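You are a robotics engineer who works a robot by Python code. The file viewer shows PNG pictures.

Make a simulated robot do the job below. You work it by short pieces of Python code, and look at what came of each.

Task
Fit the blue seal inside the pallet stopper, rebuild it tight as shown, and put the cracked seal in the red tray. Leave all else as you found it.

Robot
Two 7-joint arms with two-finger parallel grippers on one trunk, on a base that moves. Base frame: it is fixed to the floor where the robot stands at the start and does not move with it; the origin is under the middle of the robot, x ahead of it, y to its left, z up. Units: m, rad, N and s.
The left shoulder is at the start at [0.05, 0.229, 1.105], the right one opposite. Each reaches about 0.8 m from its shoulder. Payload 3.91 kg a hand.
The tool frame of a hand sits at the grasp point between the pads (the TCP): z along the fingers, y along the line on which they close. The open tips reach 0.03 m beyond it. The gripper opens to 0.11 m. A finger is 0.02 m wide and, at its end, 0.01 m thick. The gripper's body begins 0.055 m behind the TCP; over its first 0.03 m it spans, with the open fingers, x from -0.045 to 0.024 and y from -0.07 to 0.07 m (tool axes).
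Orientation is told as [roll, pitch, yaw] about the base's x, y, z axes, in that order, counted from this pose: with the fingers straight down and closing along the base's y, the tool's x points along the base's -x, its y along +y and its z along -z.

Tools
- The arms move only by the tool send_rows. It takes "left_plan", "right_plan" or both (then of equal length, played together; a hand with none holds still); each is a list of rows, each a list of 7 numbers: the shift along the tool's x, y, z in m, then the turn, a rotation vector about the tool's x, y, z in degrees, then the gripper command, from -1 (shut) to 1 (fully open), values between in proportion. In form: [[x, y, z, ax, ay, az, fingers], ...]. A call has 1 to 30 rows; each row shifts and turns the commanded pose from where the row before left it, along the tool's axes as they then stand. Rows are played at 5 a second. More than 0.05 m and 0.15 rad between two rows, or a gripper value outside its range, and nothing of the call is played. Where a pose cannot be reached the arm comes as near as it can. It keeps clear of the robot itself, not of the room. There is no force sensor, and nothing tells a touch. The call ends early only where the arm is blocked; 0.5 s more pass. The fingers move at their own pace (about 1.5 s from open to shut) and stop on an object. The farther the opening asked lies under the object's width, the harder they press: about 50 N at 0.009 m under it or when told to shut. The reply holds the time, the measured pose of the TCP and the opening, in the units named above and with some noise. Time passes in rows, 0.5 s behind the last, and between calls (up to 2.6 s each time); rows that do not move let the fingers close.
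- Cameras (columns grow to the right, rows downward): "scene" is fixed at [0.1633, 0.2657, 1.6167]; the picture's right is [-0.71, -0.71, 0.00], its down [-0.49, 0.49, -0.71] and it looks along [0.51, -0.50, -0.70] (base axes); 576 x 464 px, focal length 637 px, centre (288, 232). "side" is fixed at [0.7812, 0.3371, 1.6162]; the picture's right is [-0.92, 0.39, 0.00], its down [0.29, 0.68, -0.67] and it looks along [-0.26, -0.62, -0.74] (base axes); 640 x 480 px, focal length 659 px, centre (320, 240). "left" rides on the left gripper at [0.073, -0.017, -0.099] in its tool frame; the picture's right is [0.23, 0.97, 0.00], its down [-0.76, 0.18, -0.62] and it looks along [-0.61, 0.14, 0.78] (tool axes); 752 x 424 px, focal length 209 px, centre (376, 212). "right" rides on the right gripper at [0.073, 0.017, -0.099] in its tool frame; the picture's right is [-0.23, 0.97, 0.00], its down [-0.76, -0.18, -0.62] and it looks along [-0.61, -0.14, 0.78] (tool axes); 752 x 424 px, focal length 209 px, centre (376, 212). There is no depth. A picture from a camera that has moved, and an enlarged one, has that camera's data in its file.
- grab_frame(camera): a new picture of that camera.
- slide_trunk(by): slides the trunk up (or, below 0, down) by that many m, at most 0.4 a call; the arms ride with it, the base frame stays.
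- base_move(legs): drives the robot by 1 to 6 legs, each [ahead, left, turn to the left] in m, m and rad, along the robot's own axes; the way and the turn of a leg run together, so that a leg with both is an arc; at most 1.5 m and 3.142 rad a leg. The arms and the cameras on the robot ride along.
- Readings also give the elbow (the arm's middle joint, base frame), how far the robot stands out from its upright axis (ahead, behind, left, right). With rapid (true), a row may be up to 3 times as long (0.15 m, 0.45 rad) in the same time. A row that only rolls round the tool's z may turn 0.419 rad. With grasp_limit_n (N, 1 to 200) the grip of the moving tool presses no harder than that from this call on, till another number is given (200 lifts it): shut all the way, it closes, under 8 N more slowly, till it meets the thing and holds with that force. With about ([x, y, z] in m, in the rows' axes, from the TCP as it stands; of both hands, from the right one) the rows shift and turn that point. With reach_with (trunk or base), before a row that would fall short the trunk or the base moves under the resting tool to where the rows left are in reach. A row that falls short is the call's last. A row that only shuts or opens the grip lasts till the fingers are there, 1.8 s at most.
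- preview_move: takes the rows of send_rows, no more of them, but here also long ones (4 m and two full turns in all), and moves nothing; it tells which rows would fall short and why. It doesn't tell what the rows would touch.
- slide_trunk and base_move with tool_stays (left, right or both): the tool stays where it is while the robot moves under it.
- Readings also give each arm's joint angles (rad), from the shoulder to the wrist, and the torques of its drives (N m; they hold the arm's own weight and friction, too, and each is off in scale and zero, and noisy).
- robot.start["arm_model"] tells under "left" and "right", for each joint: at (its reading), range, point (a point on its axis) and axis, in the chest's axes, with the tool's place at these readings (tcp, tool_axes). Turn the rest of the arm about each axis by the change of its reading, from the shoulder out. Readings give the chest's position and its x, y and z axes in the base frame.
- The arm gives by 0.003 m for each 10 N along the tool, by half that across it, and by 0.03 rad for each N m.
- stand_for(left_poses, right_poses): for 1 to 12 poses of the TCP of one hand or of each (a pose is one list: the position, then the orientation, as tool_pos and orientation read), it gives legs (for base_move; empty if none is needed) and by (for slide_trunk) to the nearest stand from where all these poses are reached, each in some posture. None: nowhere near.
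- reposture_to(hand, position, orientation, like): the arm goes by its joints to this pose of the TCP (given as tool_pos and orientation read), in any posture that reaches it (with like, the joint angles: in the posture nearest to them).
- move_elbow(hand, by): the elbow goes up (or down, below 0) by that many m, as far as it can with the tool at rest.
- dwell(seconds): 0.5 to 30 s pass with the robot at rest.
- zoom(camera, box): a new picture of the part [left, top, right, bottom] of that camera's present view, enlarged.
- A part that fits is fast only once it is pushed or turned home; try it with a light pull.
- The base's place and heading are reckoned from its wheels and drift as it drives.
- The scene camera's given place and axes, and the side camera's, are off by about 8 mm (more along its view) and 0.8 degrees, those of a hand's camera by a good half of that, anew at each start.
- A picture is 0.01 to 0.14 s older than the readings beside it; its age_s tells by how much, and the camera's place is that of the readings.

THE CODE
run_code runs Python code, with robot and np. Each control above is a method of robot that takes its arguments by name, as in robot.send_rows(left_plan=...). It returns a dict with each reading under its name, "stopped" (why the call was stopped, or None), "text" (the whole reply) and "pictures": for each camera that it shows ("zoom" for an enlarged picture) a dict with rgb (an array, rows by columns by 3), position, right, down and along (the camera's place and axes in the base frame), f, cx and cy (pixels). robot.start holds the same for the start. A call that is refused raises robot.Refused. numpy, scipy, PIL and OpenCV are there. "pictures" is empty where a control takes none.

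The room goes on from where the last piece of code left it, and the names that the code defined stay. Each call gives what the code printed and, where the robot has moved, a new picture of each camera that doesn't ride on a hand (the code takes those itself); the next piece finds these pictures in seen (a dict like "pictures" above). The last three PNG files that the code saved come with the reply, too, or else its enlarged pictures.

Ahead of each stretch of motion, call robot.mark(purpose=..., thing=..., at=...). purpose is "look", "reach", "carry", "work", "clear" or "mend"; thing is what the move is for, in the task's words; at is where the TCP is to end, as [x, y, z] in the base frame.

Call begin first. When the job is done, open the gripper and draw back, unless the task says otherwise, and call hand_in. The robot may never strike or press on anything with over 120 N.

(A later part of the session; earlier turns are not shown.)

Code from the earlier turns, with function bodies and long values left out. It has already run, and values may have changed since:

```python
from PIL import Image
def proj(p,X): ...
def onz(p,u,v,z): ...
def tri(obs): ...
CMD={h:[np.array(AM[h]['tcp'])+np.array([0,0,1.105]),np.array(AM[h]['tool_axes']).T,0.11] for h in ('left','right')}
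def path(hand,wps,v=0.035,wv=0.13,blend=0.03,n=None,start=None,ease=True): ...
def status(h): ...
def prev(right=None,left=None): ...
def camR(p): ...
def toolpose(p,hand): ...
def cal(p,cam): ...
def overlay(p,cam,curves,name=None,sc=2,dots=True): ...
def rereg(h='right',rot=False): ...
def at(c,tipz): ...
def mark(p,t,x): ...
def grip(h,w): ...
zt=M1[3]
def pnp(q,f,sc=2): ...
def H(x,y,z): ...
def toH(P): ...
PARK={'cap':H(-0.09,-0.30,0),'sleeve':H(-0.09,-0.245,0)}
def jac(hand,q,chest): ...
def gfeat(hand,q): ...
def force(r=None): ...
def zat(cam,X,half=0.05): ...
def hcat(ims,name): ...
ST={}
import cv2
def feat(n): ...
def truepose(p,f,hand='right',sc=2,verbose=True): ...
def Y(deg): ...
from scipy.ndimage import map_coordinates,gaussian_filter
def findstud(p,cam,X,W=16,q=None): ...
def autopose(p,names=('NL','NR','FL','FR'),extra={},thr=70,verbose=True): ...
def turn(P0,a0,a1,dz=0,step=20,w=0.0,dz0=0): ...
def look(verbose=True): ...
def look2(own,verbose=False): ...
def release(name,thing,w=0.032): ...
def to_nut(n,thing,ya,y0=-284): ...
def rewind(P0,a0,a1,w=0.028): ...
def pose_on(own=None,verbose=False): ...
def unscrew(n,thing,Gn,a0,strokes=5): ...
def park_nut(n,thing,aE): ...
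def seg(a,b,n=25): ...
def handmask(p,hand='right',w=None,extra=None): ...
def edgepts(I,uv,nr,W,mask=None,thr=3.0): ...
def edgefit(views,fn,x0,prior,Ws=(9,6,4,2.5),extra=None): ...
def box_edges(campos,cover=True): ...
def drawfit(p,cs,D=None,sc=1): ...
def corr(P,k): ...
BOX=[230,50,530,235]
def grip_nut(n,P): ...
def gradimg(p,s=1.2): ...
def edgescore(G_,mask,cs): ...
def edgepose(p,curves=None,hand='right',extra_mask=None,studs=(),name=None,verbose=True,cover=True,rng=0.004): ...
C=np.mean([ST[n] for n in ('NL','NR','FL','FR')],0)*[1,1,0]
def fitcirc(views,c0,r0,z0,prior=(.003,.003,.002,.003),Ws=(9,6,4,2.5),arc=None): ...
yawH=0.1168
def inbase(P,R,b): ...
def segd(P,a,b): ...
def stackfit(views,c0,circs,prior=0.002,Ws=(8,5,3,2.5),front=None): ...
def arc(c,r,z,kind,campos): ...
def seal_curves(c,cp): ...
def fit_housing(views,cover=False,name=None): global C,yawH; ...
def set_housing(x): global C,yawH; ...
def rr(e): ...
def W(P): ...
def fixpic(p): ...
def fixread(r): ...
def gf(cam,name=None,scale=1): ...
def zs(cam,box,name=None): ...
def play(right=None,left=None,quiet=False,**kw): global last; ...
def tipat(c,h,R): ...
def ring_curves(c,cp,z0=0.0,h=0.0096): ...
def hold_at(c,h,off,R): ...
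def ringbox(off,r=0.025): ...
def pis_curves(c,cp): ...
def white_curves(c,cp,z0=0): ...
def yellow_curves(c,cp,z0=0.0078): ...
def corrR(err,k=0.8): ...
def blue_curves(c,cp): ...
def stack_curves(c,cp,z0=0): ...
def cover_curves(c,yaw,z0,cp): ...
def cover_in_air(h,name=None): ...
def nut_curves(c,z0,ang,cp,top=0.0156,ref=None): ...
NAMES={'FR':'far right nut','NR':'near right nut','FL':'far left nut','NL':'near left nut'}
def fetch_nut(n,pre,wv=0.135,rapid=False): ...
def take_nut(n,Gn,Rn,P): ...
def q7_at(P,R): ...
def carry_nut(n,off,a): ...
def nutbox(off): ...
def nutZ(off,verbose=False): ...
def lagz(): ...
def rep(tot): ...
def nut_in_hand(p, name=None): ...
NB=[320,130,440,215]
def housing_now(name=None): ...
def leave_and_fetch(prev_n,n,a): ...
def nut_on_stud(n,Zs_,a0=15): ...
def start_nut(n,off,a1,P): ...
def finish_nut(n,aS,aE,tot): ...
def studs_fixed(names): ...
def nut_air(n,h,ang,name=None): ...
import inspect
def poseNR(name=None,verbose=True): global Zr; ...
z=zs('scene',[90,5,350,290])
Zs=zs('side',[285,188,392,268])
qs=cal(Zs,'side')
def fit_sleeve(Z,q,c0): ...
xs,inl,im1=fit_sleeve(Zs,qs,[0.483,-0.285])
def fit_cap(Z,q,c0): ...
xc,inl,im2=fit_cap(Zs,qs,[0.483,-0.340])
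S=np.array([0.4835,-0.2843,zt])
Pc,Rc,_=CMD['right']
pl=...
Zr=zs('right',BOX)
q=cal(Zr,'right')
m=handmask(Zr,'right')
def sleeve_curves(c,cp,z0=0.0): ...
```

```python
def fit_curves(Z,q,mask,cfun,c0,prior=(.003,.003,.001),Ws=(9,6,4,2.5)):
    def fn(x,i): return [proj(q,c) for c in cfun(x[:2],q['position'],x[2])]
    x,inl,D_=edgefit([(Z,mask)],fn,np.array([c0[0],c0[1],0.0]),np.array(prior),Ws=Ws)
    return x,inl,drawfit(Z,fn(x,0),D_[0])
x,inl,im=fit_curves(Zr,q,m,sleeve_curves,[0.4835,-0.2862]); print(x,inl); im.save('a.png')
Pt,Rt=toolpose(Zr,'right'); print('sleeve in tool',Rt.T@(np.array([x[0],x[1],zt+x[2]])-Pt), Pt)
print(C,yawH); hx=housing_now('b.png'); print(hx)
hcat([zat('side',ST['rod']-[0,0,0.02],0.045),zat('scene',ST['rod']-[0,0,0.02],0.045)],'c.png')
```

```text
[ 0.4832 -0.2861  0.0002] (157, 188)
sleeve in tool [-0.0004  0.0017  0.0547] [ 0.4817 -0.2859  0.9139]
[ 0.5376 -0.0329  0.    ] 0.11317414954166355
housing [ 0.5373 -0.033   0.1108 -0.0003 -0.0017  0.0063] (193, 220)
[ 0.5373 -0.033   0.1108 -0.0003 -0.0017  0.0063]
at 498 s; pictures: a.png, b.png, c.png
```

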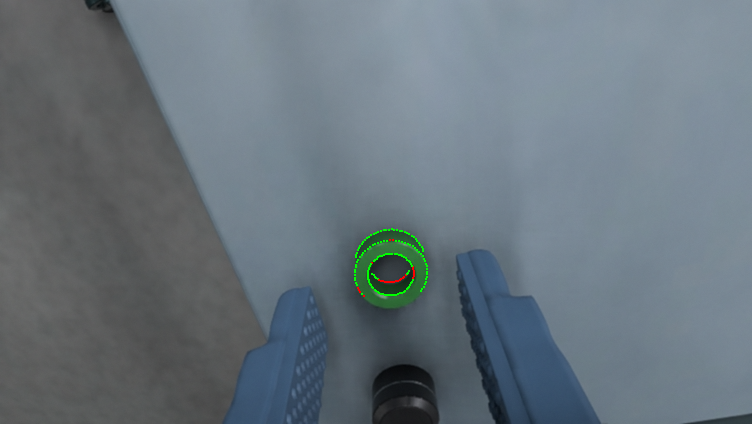

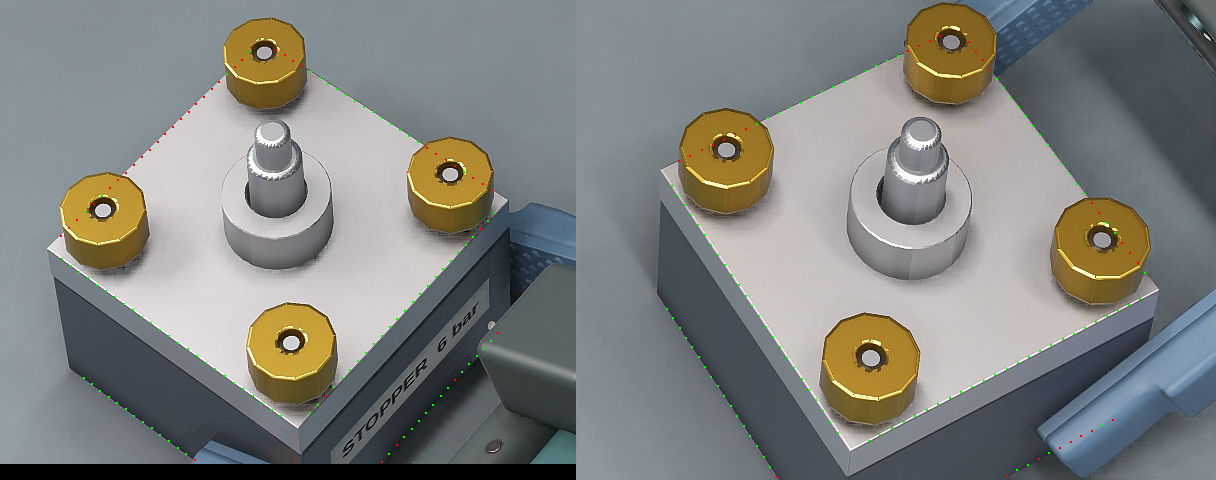

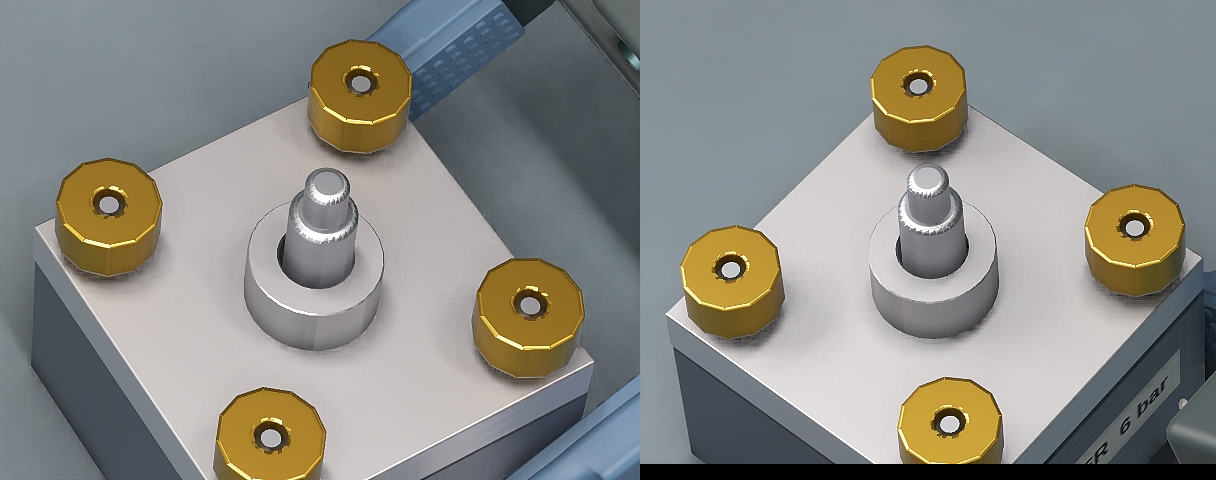

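```python
set_housing(hx)
Zsc=zs('scene',[210,320,310,410]); Zsd=zs('side',[325,315,435,405])
studs_fixed(['FR','NL','FL','NR'])
for n in ['FR','NL','FL','NR']: print(nut_on_stud(n,[(Zsc,'scene'),(Zsd,'side')]))
Za=zat('scene',ST['rod']-[0,0,0.012],0.02); Zb=zat('side',ST['rod']-[0,0,0.012],0.02)
rod=ST['rod']
cv=lambda cp:[arc(rod,0.0028,zt+0.096,'all',cp),arc(rod,0.0044,zt+0.0945,'all',cp),arc(rod,0.0044,zt+0.084,'front',cp),arc(rod,0.007,zt+0.082,'wide',cp),arc(rod,0.007,zt+0.070,'front',cp),arc(C,0.0145,zt+0.070,'all',cp)]
hcat([overlay(Za,'scene',cv(cal(Za,'scene')['position'])),overlay(Zb,'side',cv(cal(Zb,'side')['position']))],'a.png')
```

```text
FR [0.   0.11 0.05] [0.0001 0.0001] 140 127
NL [-0.07  0.02  0.06] [0.0001 0.0001] 180 117
FL [-0.04  0.09  0.04] [0.0001 0.0001] 168 144
NR [ 0.01 -0.02  0.02] [0. 0.] 160 109
('FR', array([0.02, 0.14]), np.float64(16.7), np.float64(55.53), (137, 170))
('NL', array([0.03, 0.07]), np.float64(1.5), np.float64(55.58), (121, 160))
('FL', array([-0.01,  0.05]), np.float64(21.1), np.float64(55.42), (133, 170))
('NR', array([0.04, 0.22]), np.float64(26.3), np.float64(55.72), (128, 170))
at 498 s; pictures: none, as the robot has not moved
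```

View a.png

```text
The path a.png is not an absolute path, it should start with `/`. Maybe you meant /a.png?
```

```python
hcat([overlay(Za,'scene',cv(cal(Za,'scene')['position'])),overlay(Zb,'side',cv(cal(Zb,'side')['position']))],'rod1.png')
im=Image.open('rod1.png'); print(im.size); im.resize((im.size[0]*3//4,im.size[1]*3//4),Image.LANCZOS).save('rod2.png')
```

```text
(2432, 960)
at 498 s; pictures: rod2.png
```

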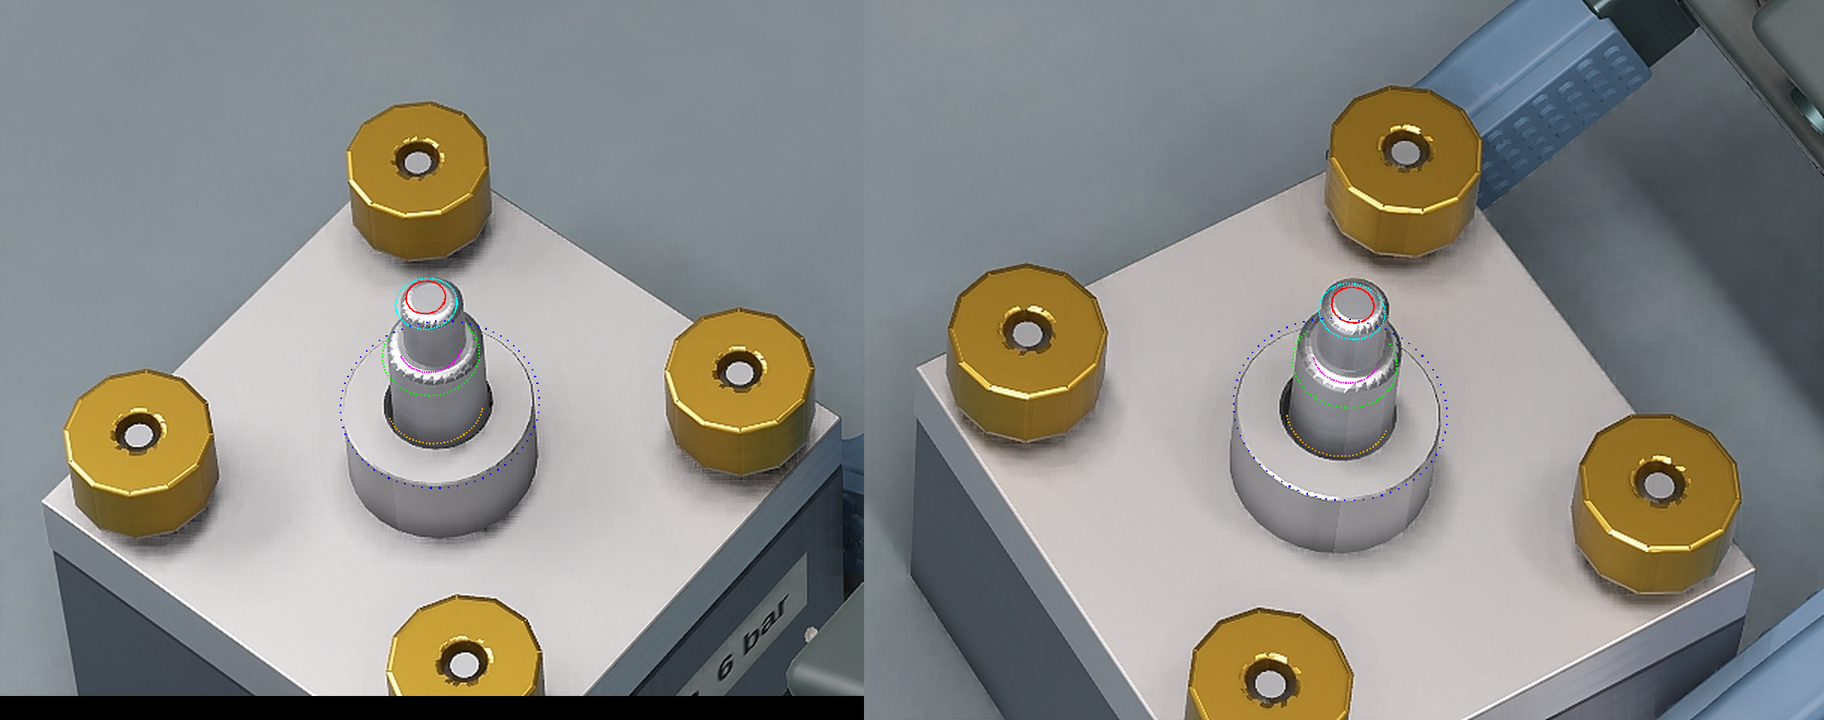

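```python
X,e=tri([(cal(Za,'scene'),285.7,197.7),(cal(Zb,'side'),326,202.7)]); print('rod top',X,e,toH(X)); ST['rod']=X.copy()
Pc,Rc,_=CMD['right']
G=at(Pc+Rc@np.array([-0.0004,0.0010,0]),0.0022)
mark('reach','green sleeve',G)
pl=path('right',[(G,None,0.036)],v=0.009)
play(pl+[(G,Rc,0.0)],grasp_limit_n=25)
Zr=zs('right',NB); q=cal(Zr,'right'); m=handmask(Zr,'right'); Pt,Rt=toolpose(Zr,'right')
x,inl,im=fit_curves(Zr,q,m,sleeve_curves,Pt,Ws=(16,10,6,4,2.5)); print(x,inl); im.save('a.png')
print('sleeve in tool',Rt.T@(np.array([x[0],x[1],zt+x[2]])-Pt), Pt)
hcat([zat('side',S,0.03)],'b.png')
```

```text
rod top [ 0.5376 -0.0328  0.9548] [0.0001 0.0001] [0.0004 0.0001 0.0959]
t=500.2 right pos [ 0.4826 -0.2838  0.893 ] err mm [-1.9  0.8  1.9] rot err [ 0.006  0.003 -0.008] open 0.0228 
   q [ 1.354  1.731 -1.459  2.33  -1.611  1.471 -0.778] tau [ 3.24  1.88  4.61  0.63 -0.08 -0.01  0.07] chest z 1.1038
[ 0.4811 -0.2857 -0.0019] (87, 141)
sleeve in tool [-0.0007  0.      0.0355] [ 0.4811 -0.2852  0.8925]
at 500 s; pictures: scene, side, a.png, b.png
```

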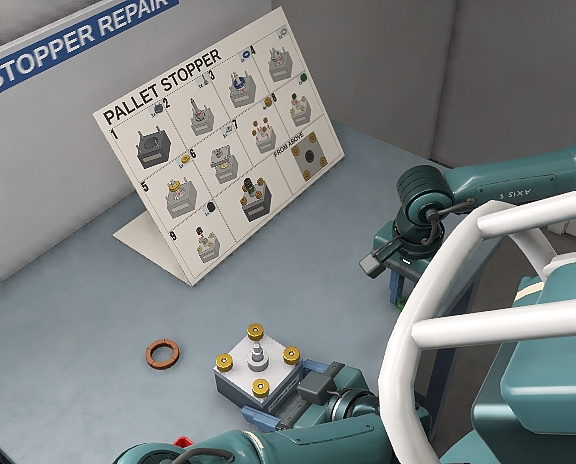

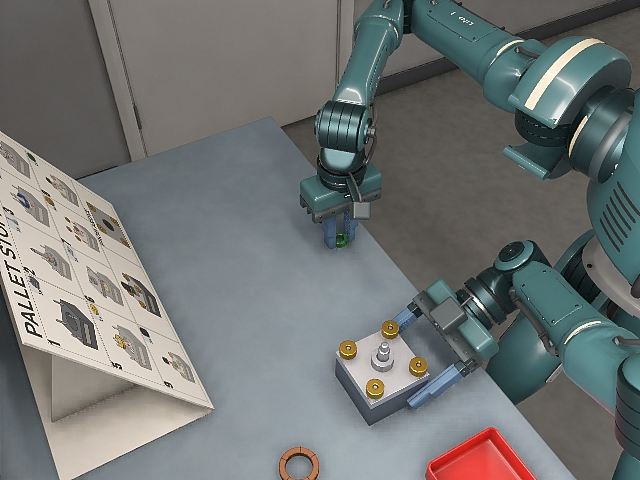

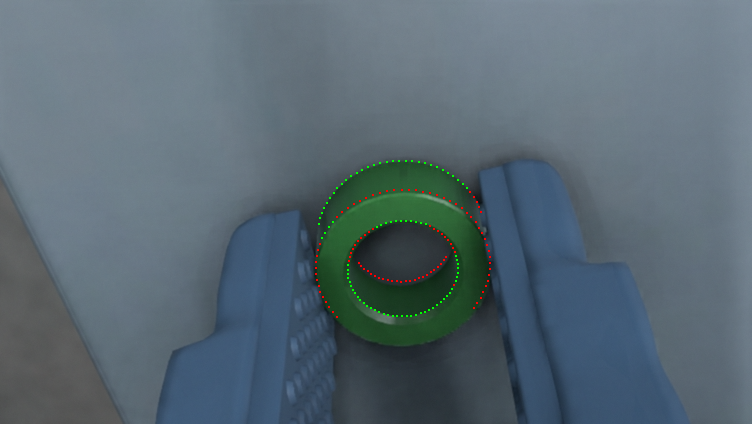

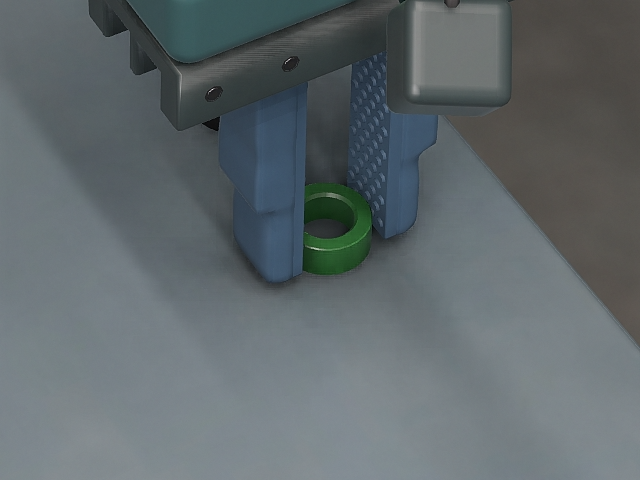

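```python
offS=np.array([0.0,0.0,0.034]); Rs=Y(-90); rod=ST['rod']
Pc,Rc,_=CMD['right']
mark('carry','green sleeve',hold_at(rod,0.070,offS,Rs))
T=hold_at(rod,0.100,offS,Rs)
pl=path('right',[(Pc+[0,0.003,0.04],None,0),(T+[-0.012,-0.07,0.016],Rs,0),(T+[0,0,0.014],Rs,0),(T,Rs,0)],v=[0.025,0.04,0.028,0.007],blend=0.03)
print(np.array([np.r_[toH(p[0]+p[1]@offS)] for p in pl]).round(3))
play(pl)
Zr=zs('right',BOX)
P,R=edgepose(Zr,extra_mask=[[(-.013,.013),(-.013,.013),(0.023,0.036)]],studs=['NL','FL'],name='a.png'); print('sleeve-rod',((P+R@offS-rod)*1000).round(2))
Za=zat('scene',rod,0.02); Zb=zat('side',rod,0.02); c=P+R@offS
hcat([overlay(Za,'scene',sleeve_curves(c,cal(Za,'scene')['position'],c[2]-zt),sc=1),overlay(Zb,'side',sleeve_curves(c,cal(Zb,'side')['position'],c[2]-zt),sc=1)],'b.png')
```

```text
[[-0.08  -0.243  0.009]
 [-0.08  -0.241  0.027]
 [-0.072 -0.22   0.048]
 [-0.061 -0.187  0.062]
 [-0.05  -0.155  0.077]
 [-0.038 -0.122  0.092]
 [-0.027 -0.089  0.106]
 [-0.017 -0.059  0.114]
 [-0.009 -0.034  0.115]
 [-0.002 -0.008  0.114]
 [ 0.     0.     0.108]
 [ 0.     0.     0.103]
 [ 0.     0.     0.1  ]]
t=503.1 right pos [ 0.5358 -0.031   0.9946] err mm [-1.8  1.8  1.7] rot err [ 0.006  0.003 -0.006] open 0.0228 
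   q [ 1.593  0.763 -1.339  1.976 -1.454  1.787 -0.152] tau [10.98  0.34  5.56  0.39 -0.12 -0.13  0.01] chest z 1.1065
true [ 0.5375 -0.0319  0.9935] true-CMD [-0.1  1.   0.6] true-read [ 1.7 -0.9 -1.1] rot [ 0.004  0.002 -0.007] inl (74, 109) ['NL', 'FL']
sleeve-rod [-0.18  1.1   4.74]
at 503 s; pictures: scene, side, a.png, b.png
```

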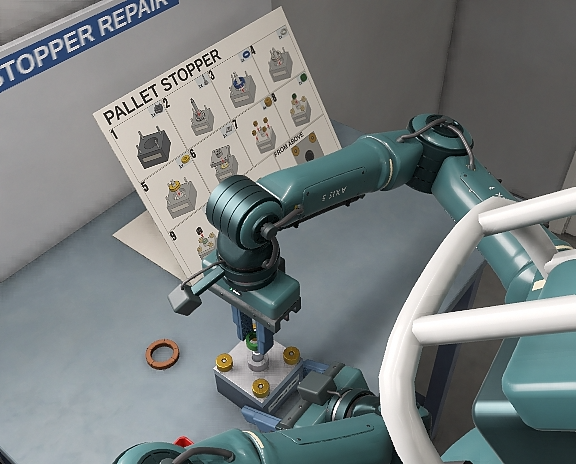

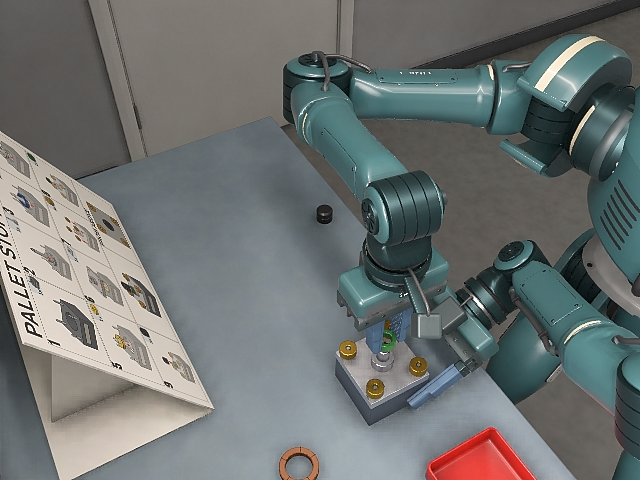

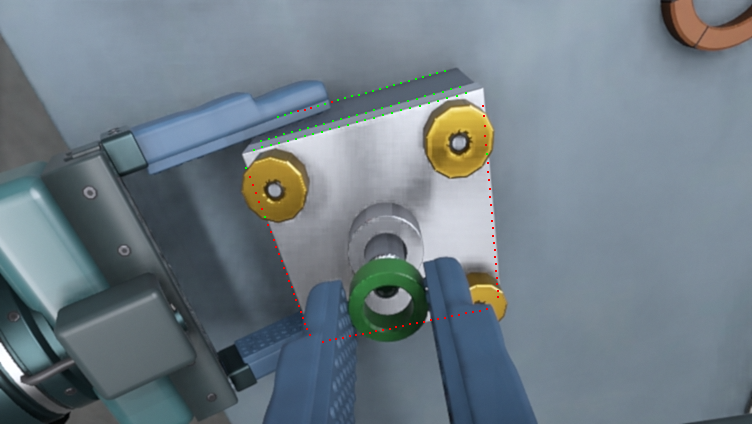

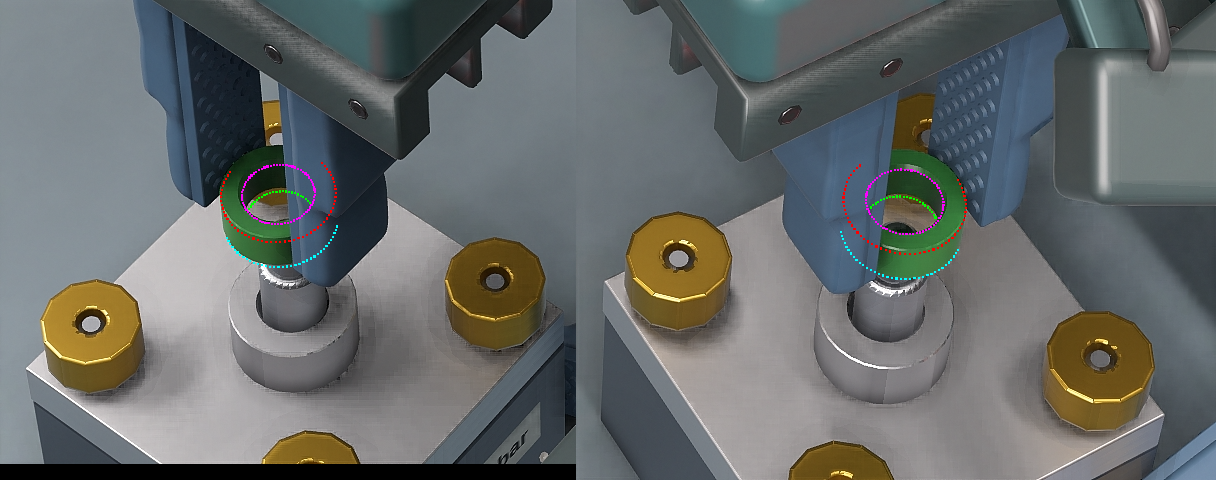

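```python
def sleeve_check():
    Zr=zs('right',BOX)
    P,R=edgepose(Zr,extra_mask=[[(-.013,.013),(-.013,.013),(0.023,0.036)]],studs=['NL','FL'],name='a.png'); c=P+R@offS; print('sleeve-rod',((c-rod)*1000).round(2),'h',round((c[2]-zt)*1000,1),force().round(1))
    Za=zat('scene',rod,0.02); Zb=zat('side',rod,0.02)
    hcat([overlay(Za,'scene',sleeve_curves(c,cal(Za,'scene')['position'],c[2]-zt),sc=1),overlay(Zb,'side',sleeve_curves(c,cal(Zb,'side')['position'],c[2]-zt),sc=1)],'b.png')
    return P,R
corr(P,[0.6,0.6,0.6])
play([(hold_at(rod,h,offS,Rs),Rs,0.0) for h in (0.0975,0.0925,0.088,0.0855)],quiet=True)
P,R=sleeve_check()
```

```text
true [ 0.5379 -0.0331  0.9777] true-CMD [ 0.2 -0.3 -0.7] true-read [ 1.3  0.2 -0.8] rot [ 0.004  0.002 -0.008] inl (73, 105) ['NL', 'FL']
sleeve-rod [  0.15  -0.18 -11.12] h 84.8 [ 1.1  1.3 -0.2]
at 504 s; pictures: scene, side, a.png, b.png
```

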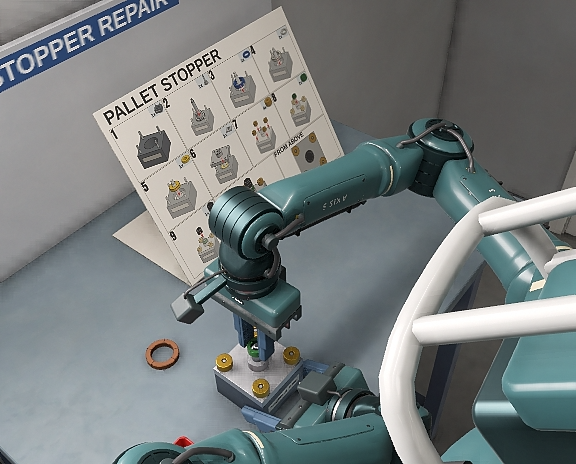

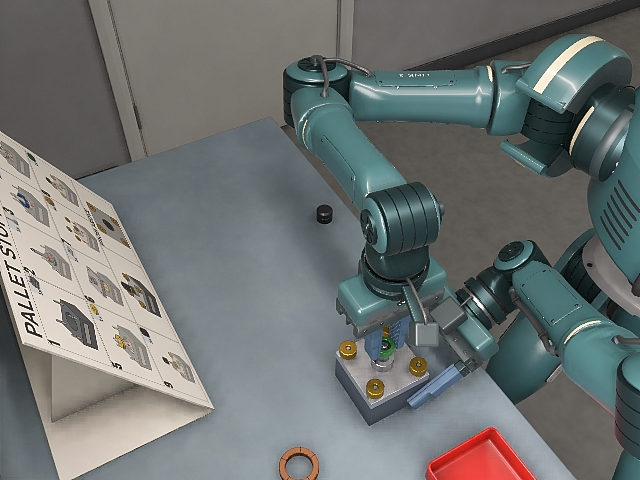

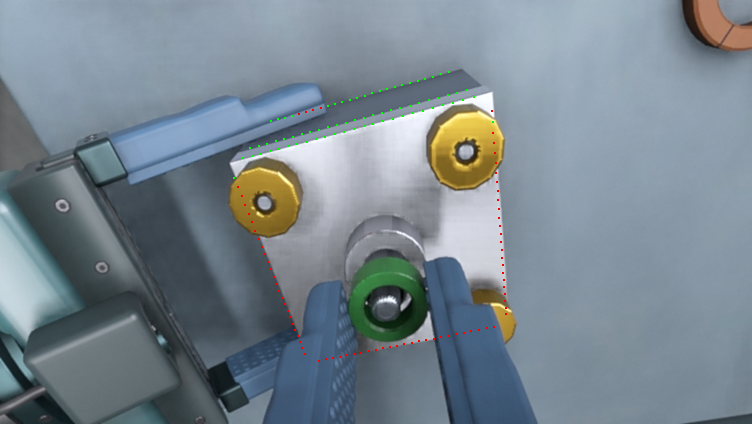

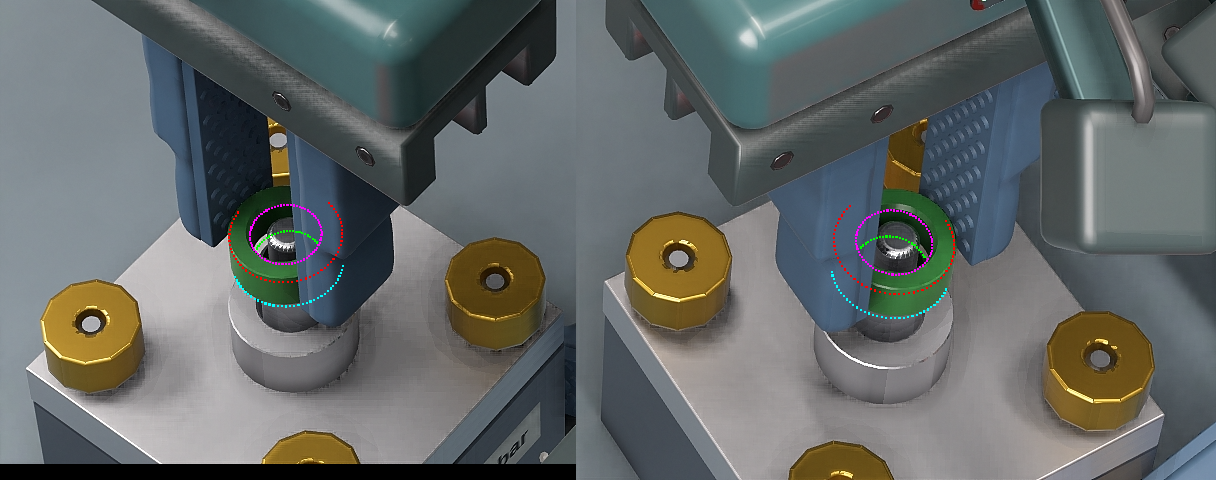

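```python
play([(hold_at(rod,h,offS,Rs),Rs,0.0) for h in (0.083,0.080,0.076,0.072,0.0695)],quiet=True)
P,R=sleeve_check()
```

```text
true [ 0.5382 -0.0329  0.9623] true-CMD [ 0.6 -0.1 -0.1] true-read [ 1.5 -0.9 -0.5] rot [ 0.003  0.004 -0.008] inl (79, 108) ['NL', 'FL']
sleeve-rod [  0.42   0.04 -26.52] h 69.4 [-2.4 -2.1  1.4]
at 506 s; pictures: scene, side, a.png, b.png
```

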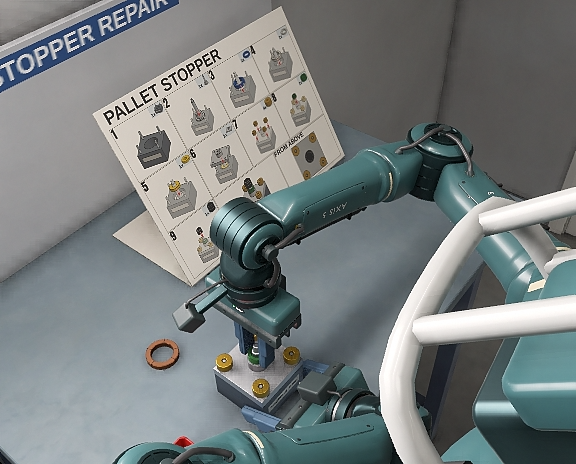

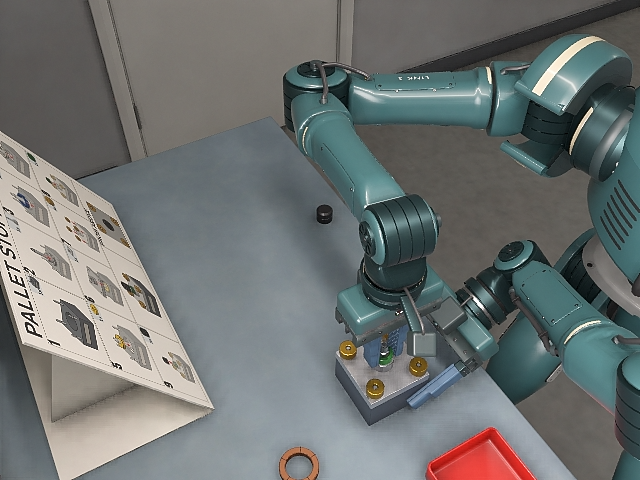

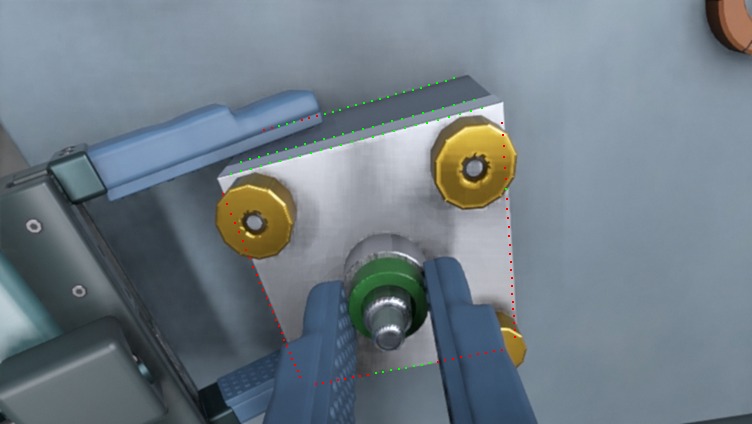

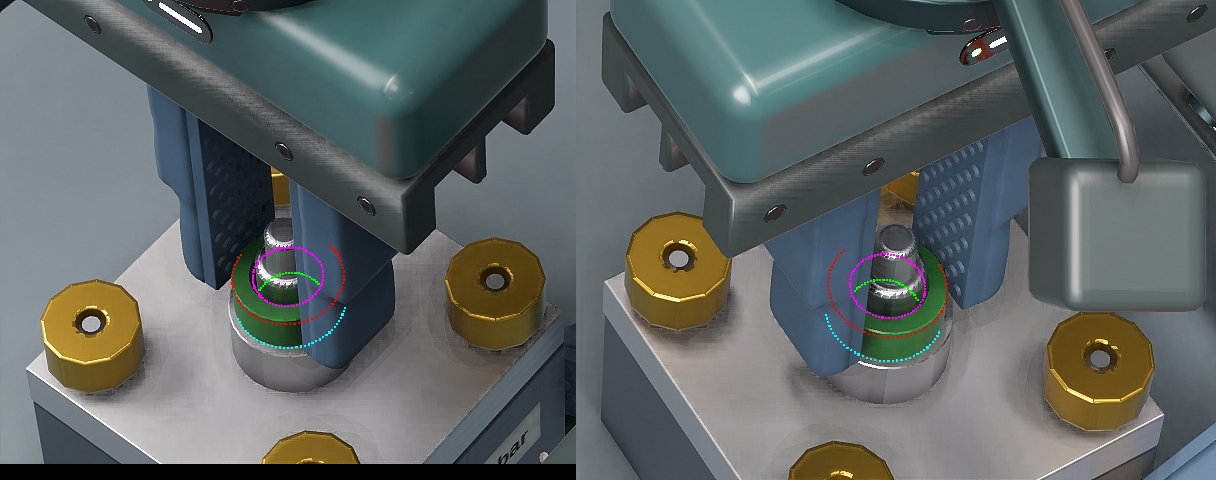

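```python
release('sleeve_done','green sleeve',0.034)
K=np.array([0.4836,-0.3399,zt])
Pc,Rc,_=CMD['right']
mark('reach','black cap',at(K,0.003))
pl=path('right',[(Pc+[0,0,0.042],None,0.034),(at(K,0.085)+[0.007,0.055,0],Y(-90),0.044),(at(K,0.03),Y(-90),0.044)],v=[0.02,0.042,0.025],blend=0.025)
print(np.array([np.r_[toH(p[0])] for p in pl]).round(3))
play(pl)
Zr=zs('right',BOX); q=cal(Zr,'right'); m=handmask(Zr,'right'); Pt,Rt=toolpose(Zr,'right')
def cap_curves(c,cp,z0=0.0): return [arc(c,.013,zt+z0+0.0005,'front',cp),arc(c,.013,zt+z0+0.0185,'back',cp)]
x,inl,im=fit_curves(Zr,q,m,cap_curves,[K[0],K[1]-0.0015]); print(x,inl); im.save('a.png')
print('cap in tool',Rt.T@(np.array([x[0],x[1],zt+x[2]])-Pt), Pt)
hcat([zat('side',ST['rod']-[0,0,0.015],0.025),zat('scene',ST['rod']-[0,0,0.015],0.025)],'c.png')
```

```text
[[ 0.     0.     0.112]
 [ 0.     0.     0.127]
 [-0.004 -0.014  0.143]
 [-0.016 -0.052  0.139]
 [-0.027 -0.09   0.134]
 [-0.039 -0.129  0.129]
 [-0.05  -0.167  0.125]
 [-0.062 -0.205  0.12 ]
 [-0.073 -0.243  0.112]
 [-0.078 -0.262  0.098]
 [-0.082 -0.278  0.081]
 [-0.085 -0.292  0.068]
 [-0.087 -0.299  0.06 ]]
t=509.1 right pos [ 0.4798 -0.3385  0.9192] err mm [-3.8  1.4  0.3] rot err [ 0.002  0.    -0.005] open 0.044 
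   q [ 1.429  1.885 -1.431  2.264 -1.532  1.546 -1.004] tau [ 1.31  1.39  5.07  0.54 -0.13 -0.09  0.01] chest z 1.1019
[ 0.4834 -0.3412 -0.0005] (71, 72)
cap in tool [-0.0015  0.0037  0.061 ] [ 0.4795 -0.3402  0.9193]
at 509 s; pictures: scene, side, a.png, c.png
```

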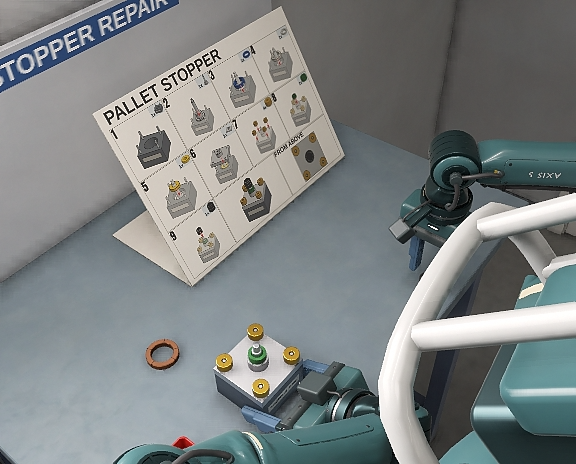

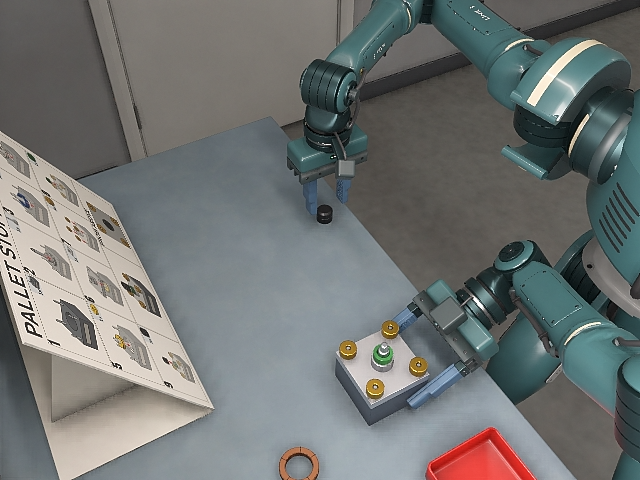

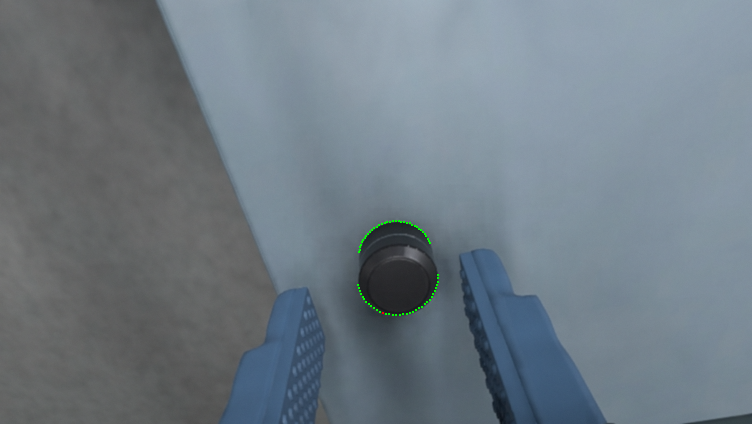

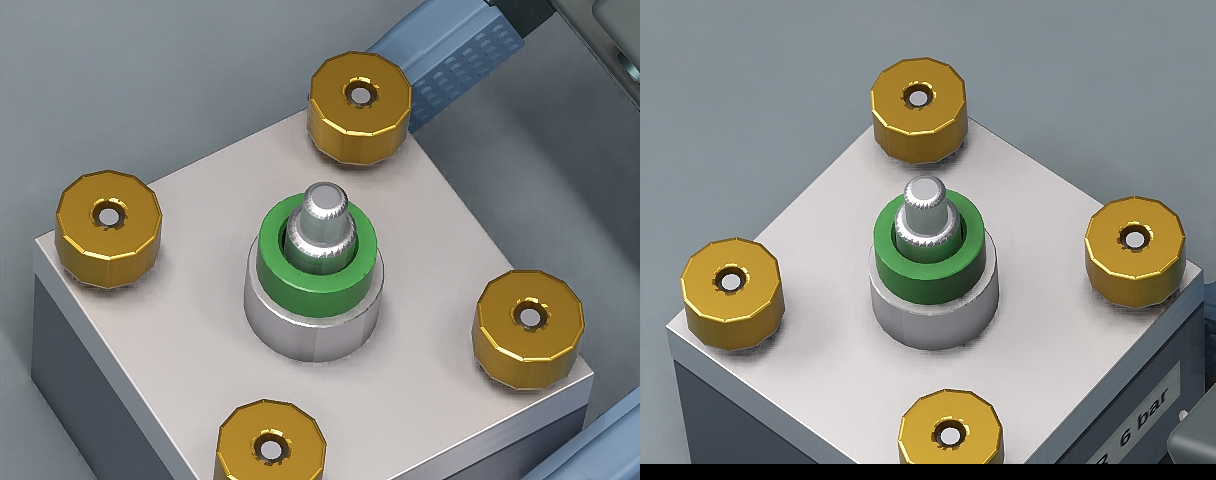

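```python
Pc,Rc,_=CMD['right']
G=at(Pc+Rc@np.array([-0.0011,0.0020,0]),0.003)
mark('reach','black cap',G)
pl=path('right',[(G,None,0.040)],v=0.009)
play(pl+[(G,Rc,0.0)],grasp_limit_n=200)
Zr=zs('right',NB); q=cal(Zr,'right'); m=handmask(Zr,'right'); Pt,Rt=toolpose(Zr,'right')
x,inl,im=fit_curves(Zr,q,m,cap_curves,Pt,Ws=(16,10,6,4,2.5),prior=(.003,.003,.0015)); print(x,inl); im.save('a.png')
print('cap in tool',Rt.T@(np.array([x[0],x[1],zt+x[2]])-Pt), Pt)
hcat([zat('side',K+[0,0,0.01],0.03)],'b.png')
```

```text
t=511.4 right pos [ 0.4829 -0.3392  0.8942] err mm [-2.8  1.6  2.3] rot err [ 0.002  0.    -0.005] open 0.0248 
   q [ 1.381  1.869 -1.492  2.25  -1.59   1.456 -1.002] tau [ 2.07  1.91  5.01  0.29 -0.03 -0.09  0.02] chest z 1.1019
[ 0.4828 -0.3414 -0.    ] (44, 56)
cap in tool [-0.0008  0.0001  0.0342] [ 0.4827 -0.3407  0.8931]
at 511 s; pictures: scene, side, a.png, b.png
```

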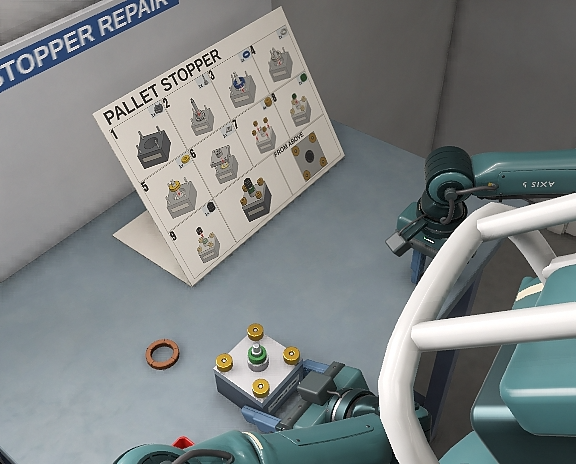

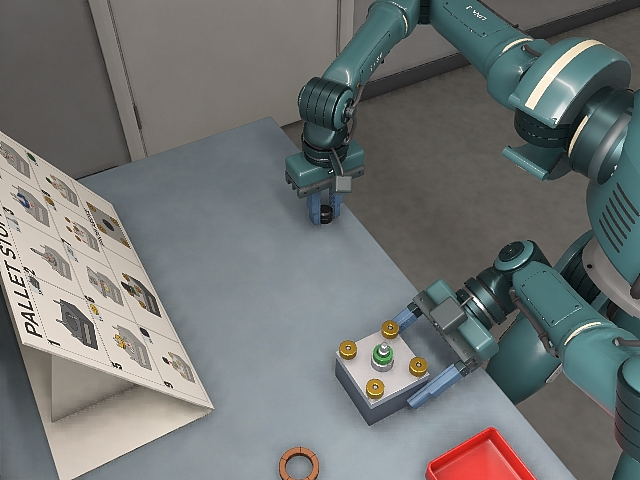

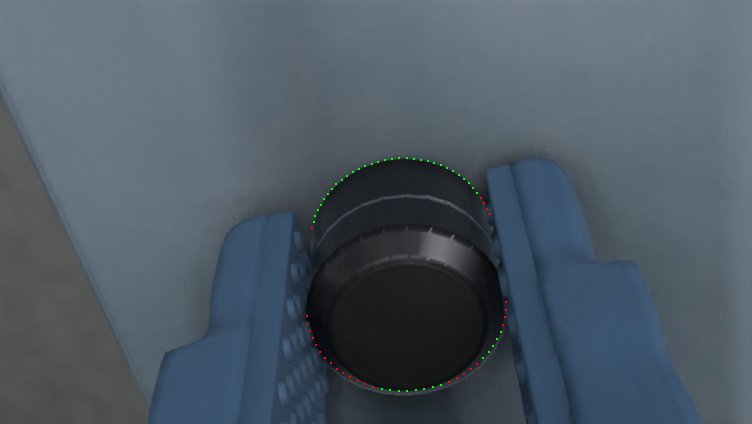

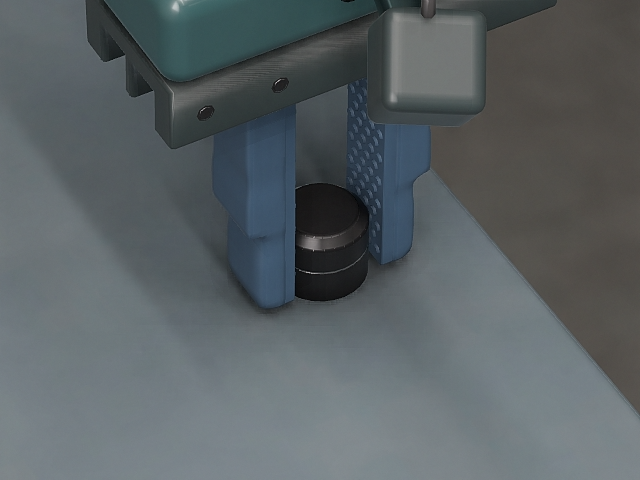

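```python
offK=np.array([-0.0008,0.0001,0.0342]); Rs=Y(-90)
Za=zat('scene',rod-[0,0,0.012],0.02); Zb=zat('side',rod-[0,0,0.012],0.02)
ca,sa=findstud(Za,'scene',rod,W=6); cb,sb=findstud(Zb,'side',rod,W=6)
ROD0=(Za,Zb)
Pc,Rc,_=CMD['right']
mark('carry','black cap',hold_at(rod,0.0865,offK,Rs))
T=hold_at(rod,0.100,offK,Rs)
pl=path('right',[(Pc+[0,0.003,0.04],None,0),(T+[-0.012,-0.07,0.016],Rs,0),(T+[0,0,0.014],Rs,0),(T,Rs,0)],v=[0.025,0.042,0.028,0.007],blend=0.03)
print(np.array([np.r_[toH(p[0]+p[1]@offK)] for p in pl]).round(3))
play(pl)
def capc2(c,cp,z0): return [arc(c,.013,zt+z0+0.0005,'front',cp),arc(c,.013,zt+z0+0.0100,'front',cp),arc(c,.013,zt+z0+0.0195,'front',cp),arc(c,.0105,zt+z0+0.0216,'all',cp)]
def cap_check():
    global Za,Zb,Zr
    Zr=zs('right',BOX)
    P,R=edgepose(Zr,extra_mask=[[(-.014,.014),(-.014,.014),(0.011,0.036)]],studs=['NL','FL'],name='a.png'); c=P+R@offK; print('cap-rod',((c-rod)*1000).round(2),'h',round((c[2]-zt)*1000,1),force().round(1))
    Za=zat('scene',rod,0.02); Zb=zat('side',rod,0.02)
    hcat([overlay(Za,'scene',capc2(c,cal(Za,'scene')['position'],c[2]-zt),sc=1),overlay(Zb,'side',capc2(c,cal(Zb,'side')['position'],c[2]-zt),sc=1)],'b.png')
    return P,R
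P,R=cap_check()
hcat([overlay(ROD0[0],'scene',cv(cal(ROD0[0],'scene')['position'])[:2],sc=1),overlay(ROD0[1],'side',cv(cal(ROD0[1],'side')['position'])[:2],sc=1)],'c.png')
```

```text
[[-0.085 -0.3    0.009]
 [-0.085 -0.298  0.028]
 [-0.078 -0.273  0.047]
 [-0.067 -0.237  0.059]
 [-0.057 -0.201  0.071]
 [-0.047 -0.165  0.084]
 [-0.036 -0.129  0.096]
 [-0.026 -0.092  0.108]
 [-0.017 -0.059  0.115]
 [-0.009 -0.034  0.115]
 [-0.002 -0.009  0.114]
 [ 0.     0.     0.108]
 [ 0.     0.     0.103]
 [ 0.     0.     0.1  ]]
t=514.7 right pos [ 0.5375 -0.0316  0.9943] err mm [0.  0.4 1.2] rot err [ 0.002  0.    -0.005] open 0.0248 
   q [ 1.592  0.761 -1.34   1.974 -1.457  1.787 -0.155] tau [11.22 -0.79  5.38 -0.28 -0.19 -0.09 -0.02] chest z 1.1064
true [ 0.538  -0.0318  0.9934] true-CMD [0.5 0.3 0.3] true-read [ 0.5 -0.2 -0.9] rot [ 0.001  0.001 -0.006] inl (77, 108) ['NL', 'FL']
cap-rod [0.45 0.3  4.41] h 100.3 [-2.6 -2.5  0.9]
at 515 s; pictures: scene, side, a.png, b.png, c.png
```

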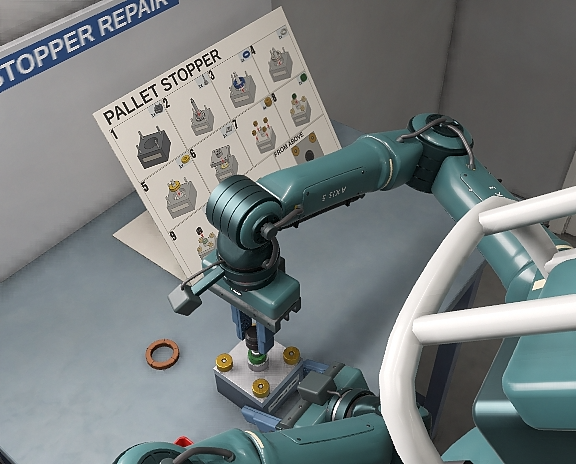

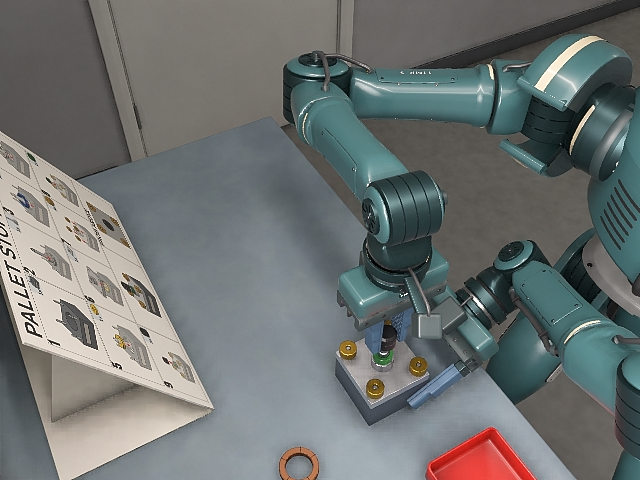

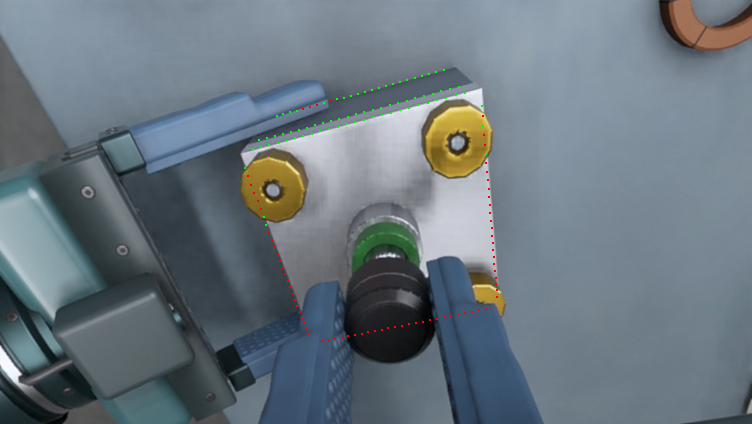

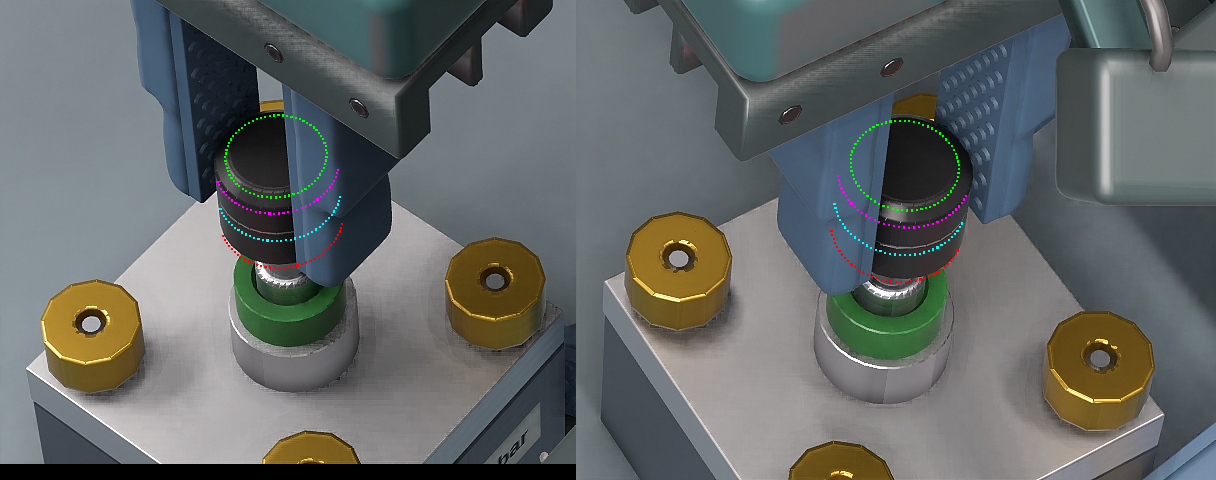

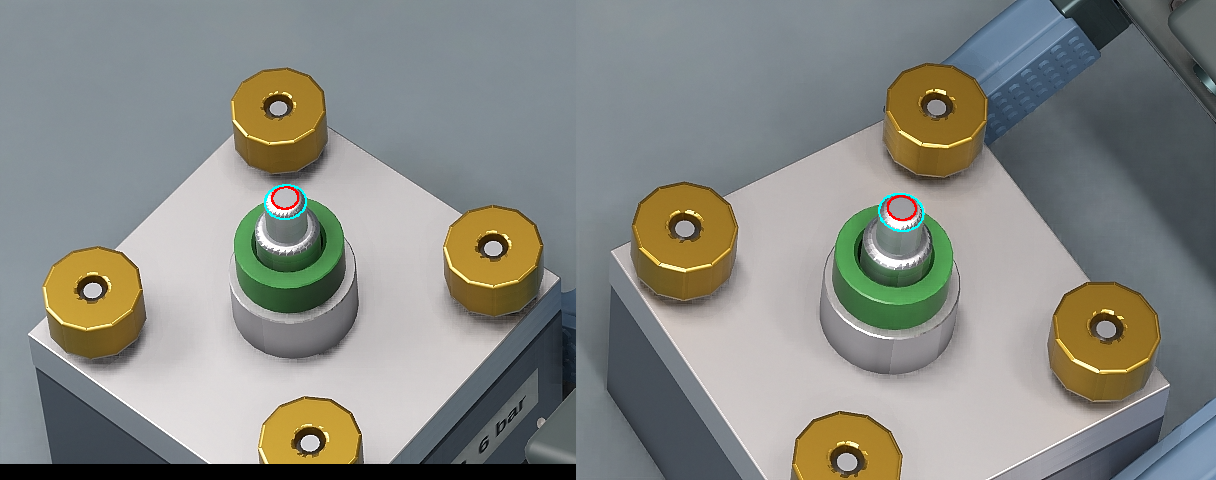

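```python
def bluemask(Z):
    I=gaussian_filter(Z['rgb'].astype(float),(1,1,0)); m=(I[...,2]-I[...,0]>22)&(I[...,2]>I[...,1]+8)
    return cv2.dilate(m.astype(np.uint8),np.ones((5,5),np.uint8))>0
def sil(c,r,z0,z1,cp):
    a0=np.arctan2(cp[1]-c[1],cp[0]-c[0]); return [np.stack([np.full(14,c[0]+r*np.cos(a0+s*np.pi/2)),np.full(14,c[1]+r*np.sin(a0+s*np.pi/2)),np.linspace(z0,z1,14)],1) for s in (1,-1)]
def cap_fit(Za,Zb,c0,name='b.png'):
    vw=[(Za,bluemask(Za),cal(Za,'scene')),(Zb,bluemask(Zb),cal(Zb,'side'))]
    def fn(x,i):
        q=vw[i][2];cp=q['position']
        return [proj(q,k) for k in [arc(x,.013,x[2]+0.0005,'front',cp),arc(x,.013,x[2]+0.0199,'front',cp),arc(x,.0105,x[2]+0.0216,'back',cp)[6:-6]]+sil(x,.013,x[2]+.001,x[2]+.018,cp)]
    x,inl,D_=edgefit([(v[0],v[1]) for v in vw],fn,np.array(c0),np.array([.002,.002,.002]),Ws=(7,5,3,2.5))
    hcat([drawfit(v[0],fn(x,i),D_[i]) for i,v in enumerate(vw)],name)
    return x,inl
x,inl=cap_fit(Za,Zb,P+R@offK+[0,0,0.0005]); print(((x-rod)*1000).round(2),inl,'h',x[2]-zt,'off',R.T@(x-P))
```

```text
[0.35 0.37 5.8 ] (96, 135) h 0.10171049382915787 off [-0.0007  0.      0.0328]
at 515 s; pictures: b.png
```

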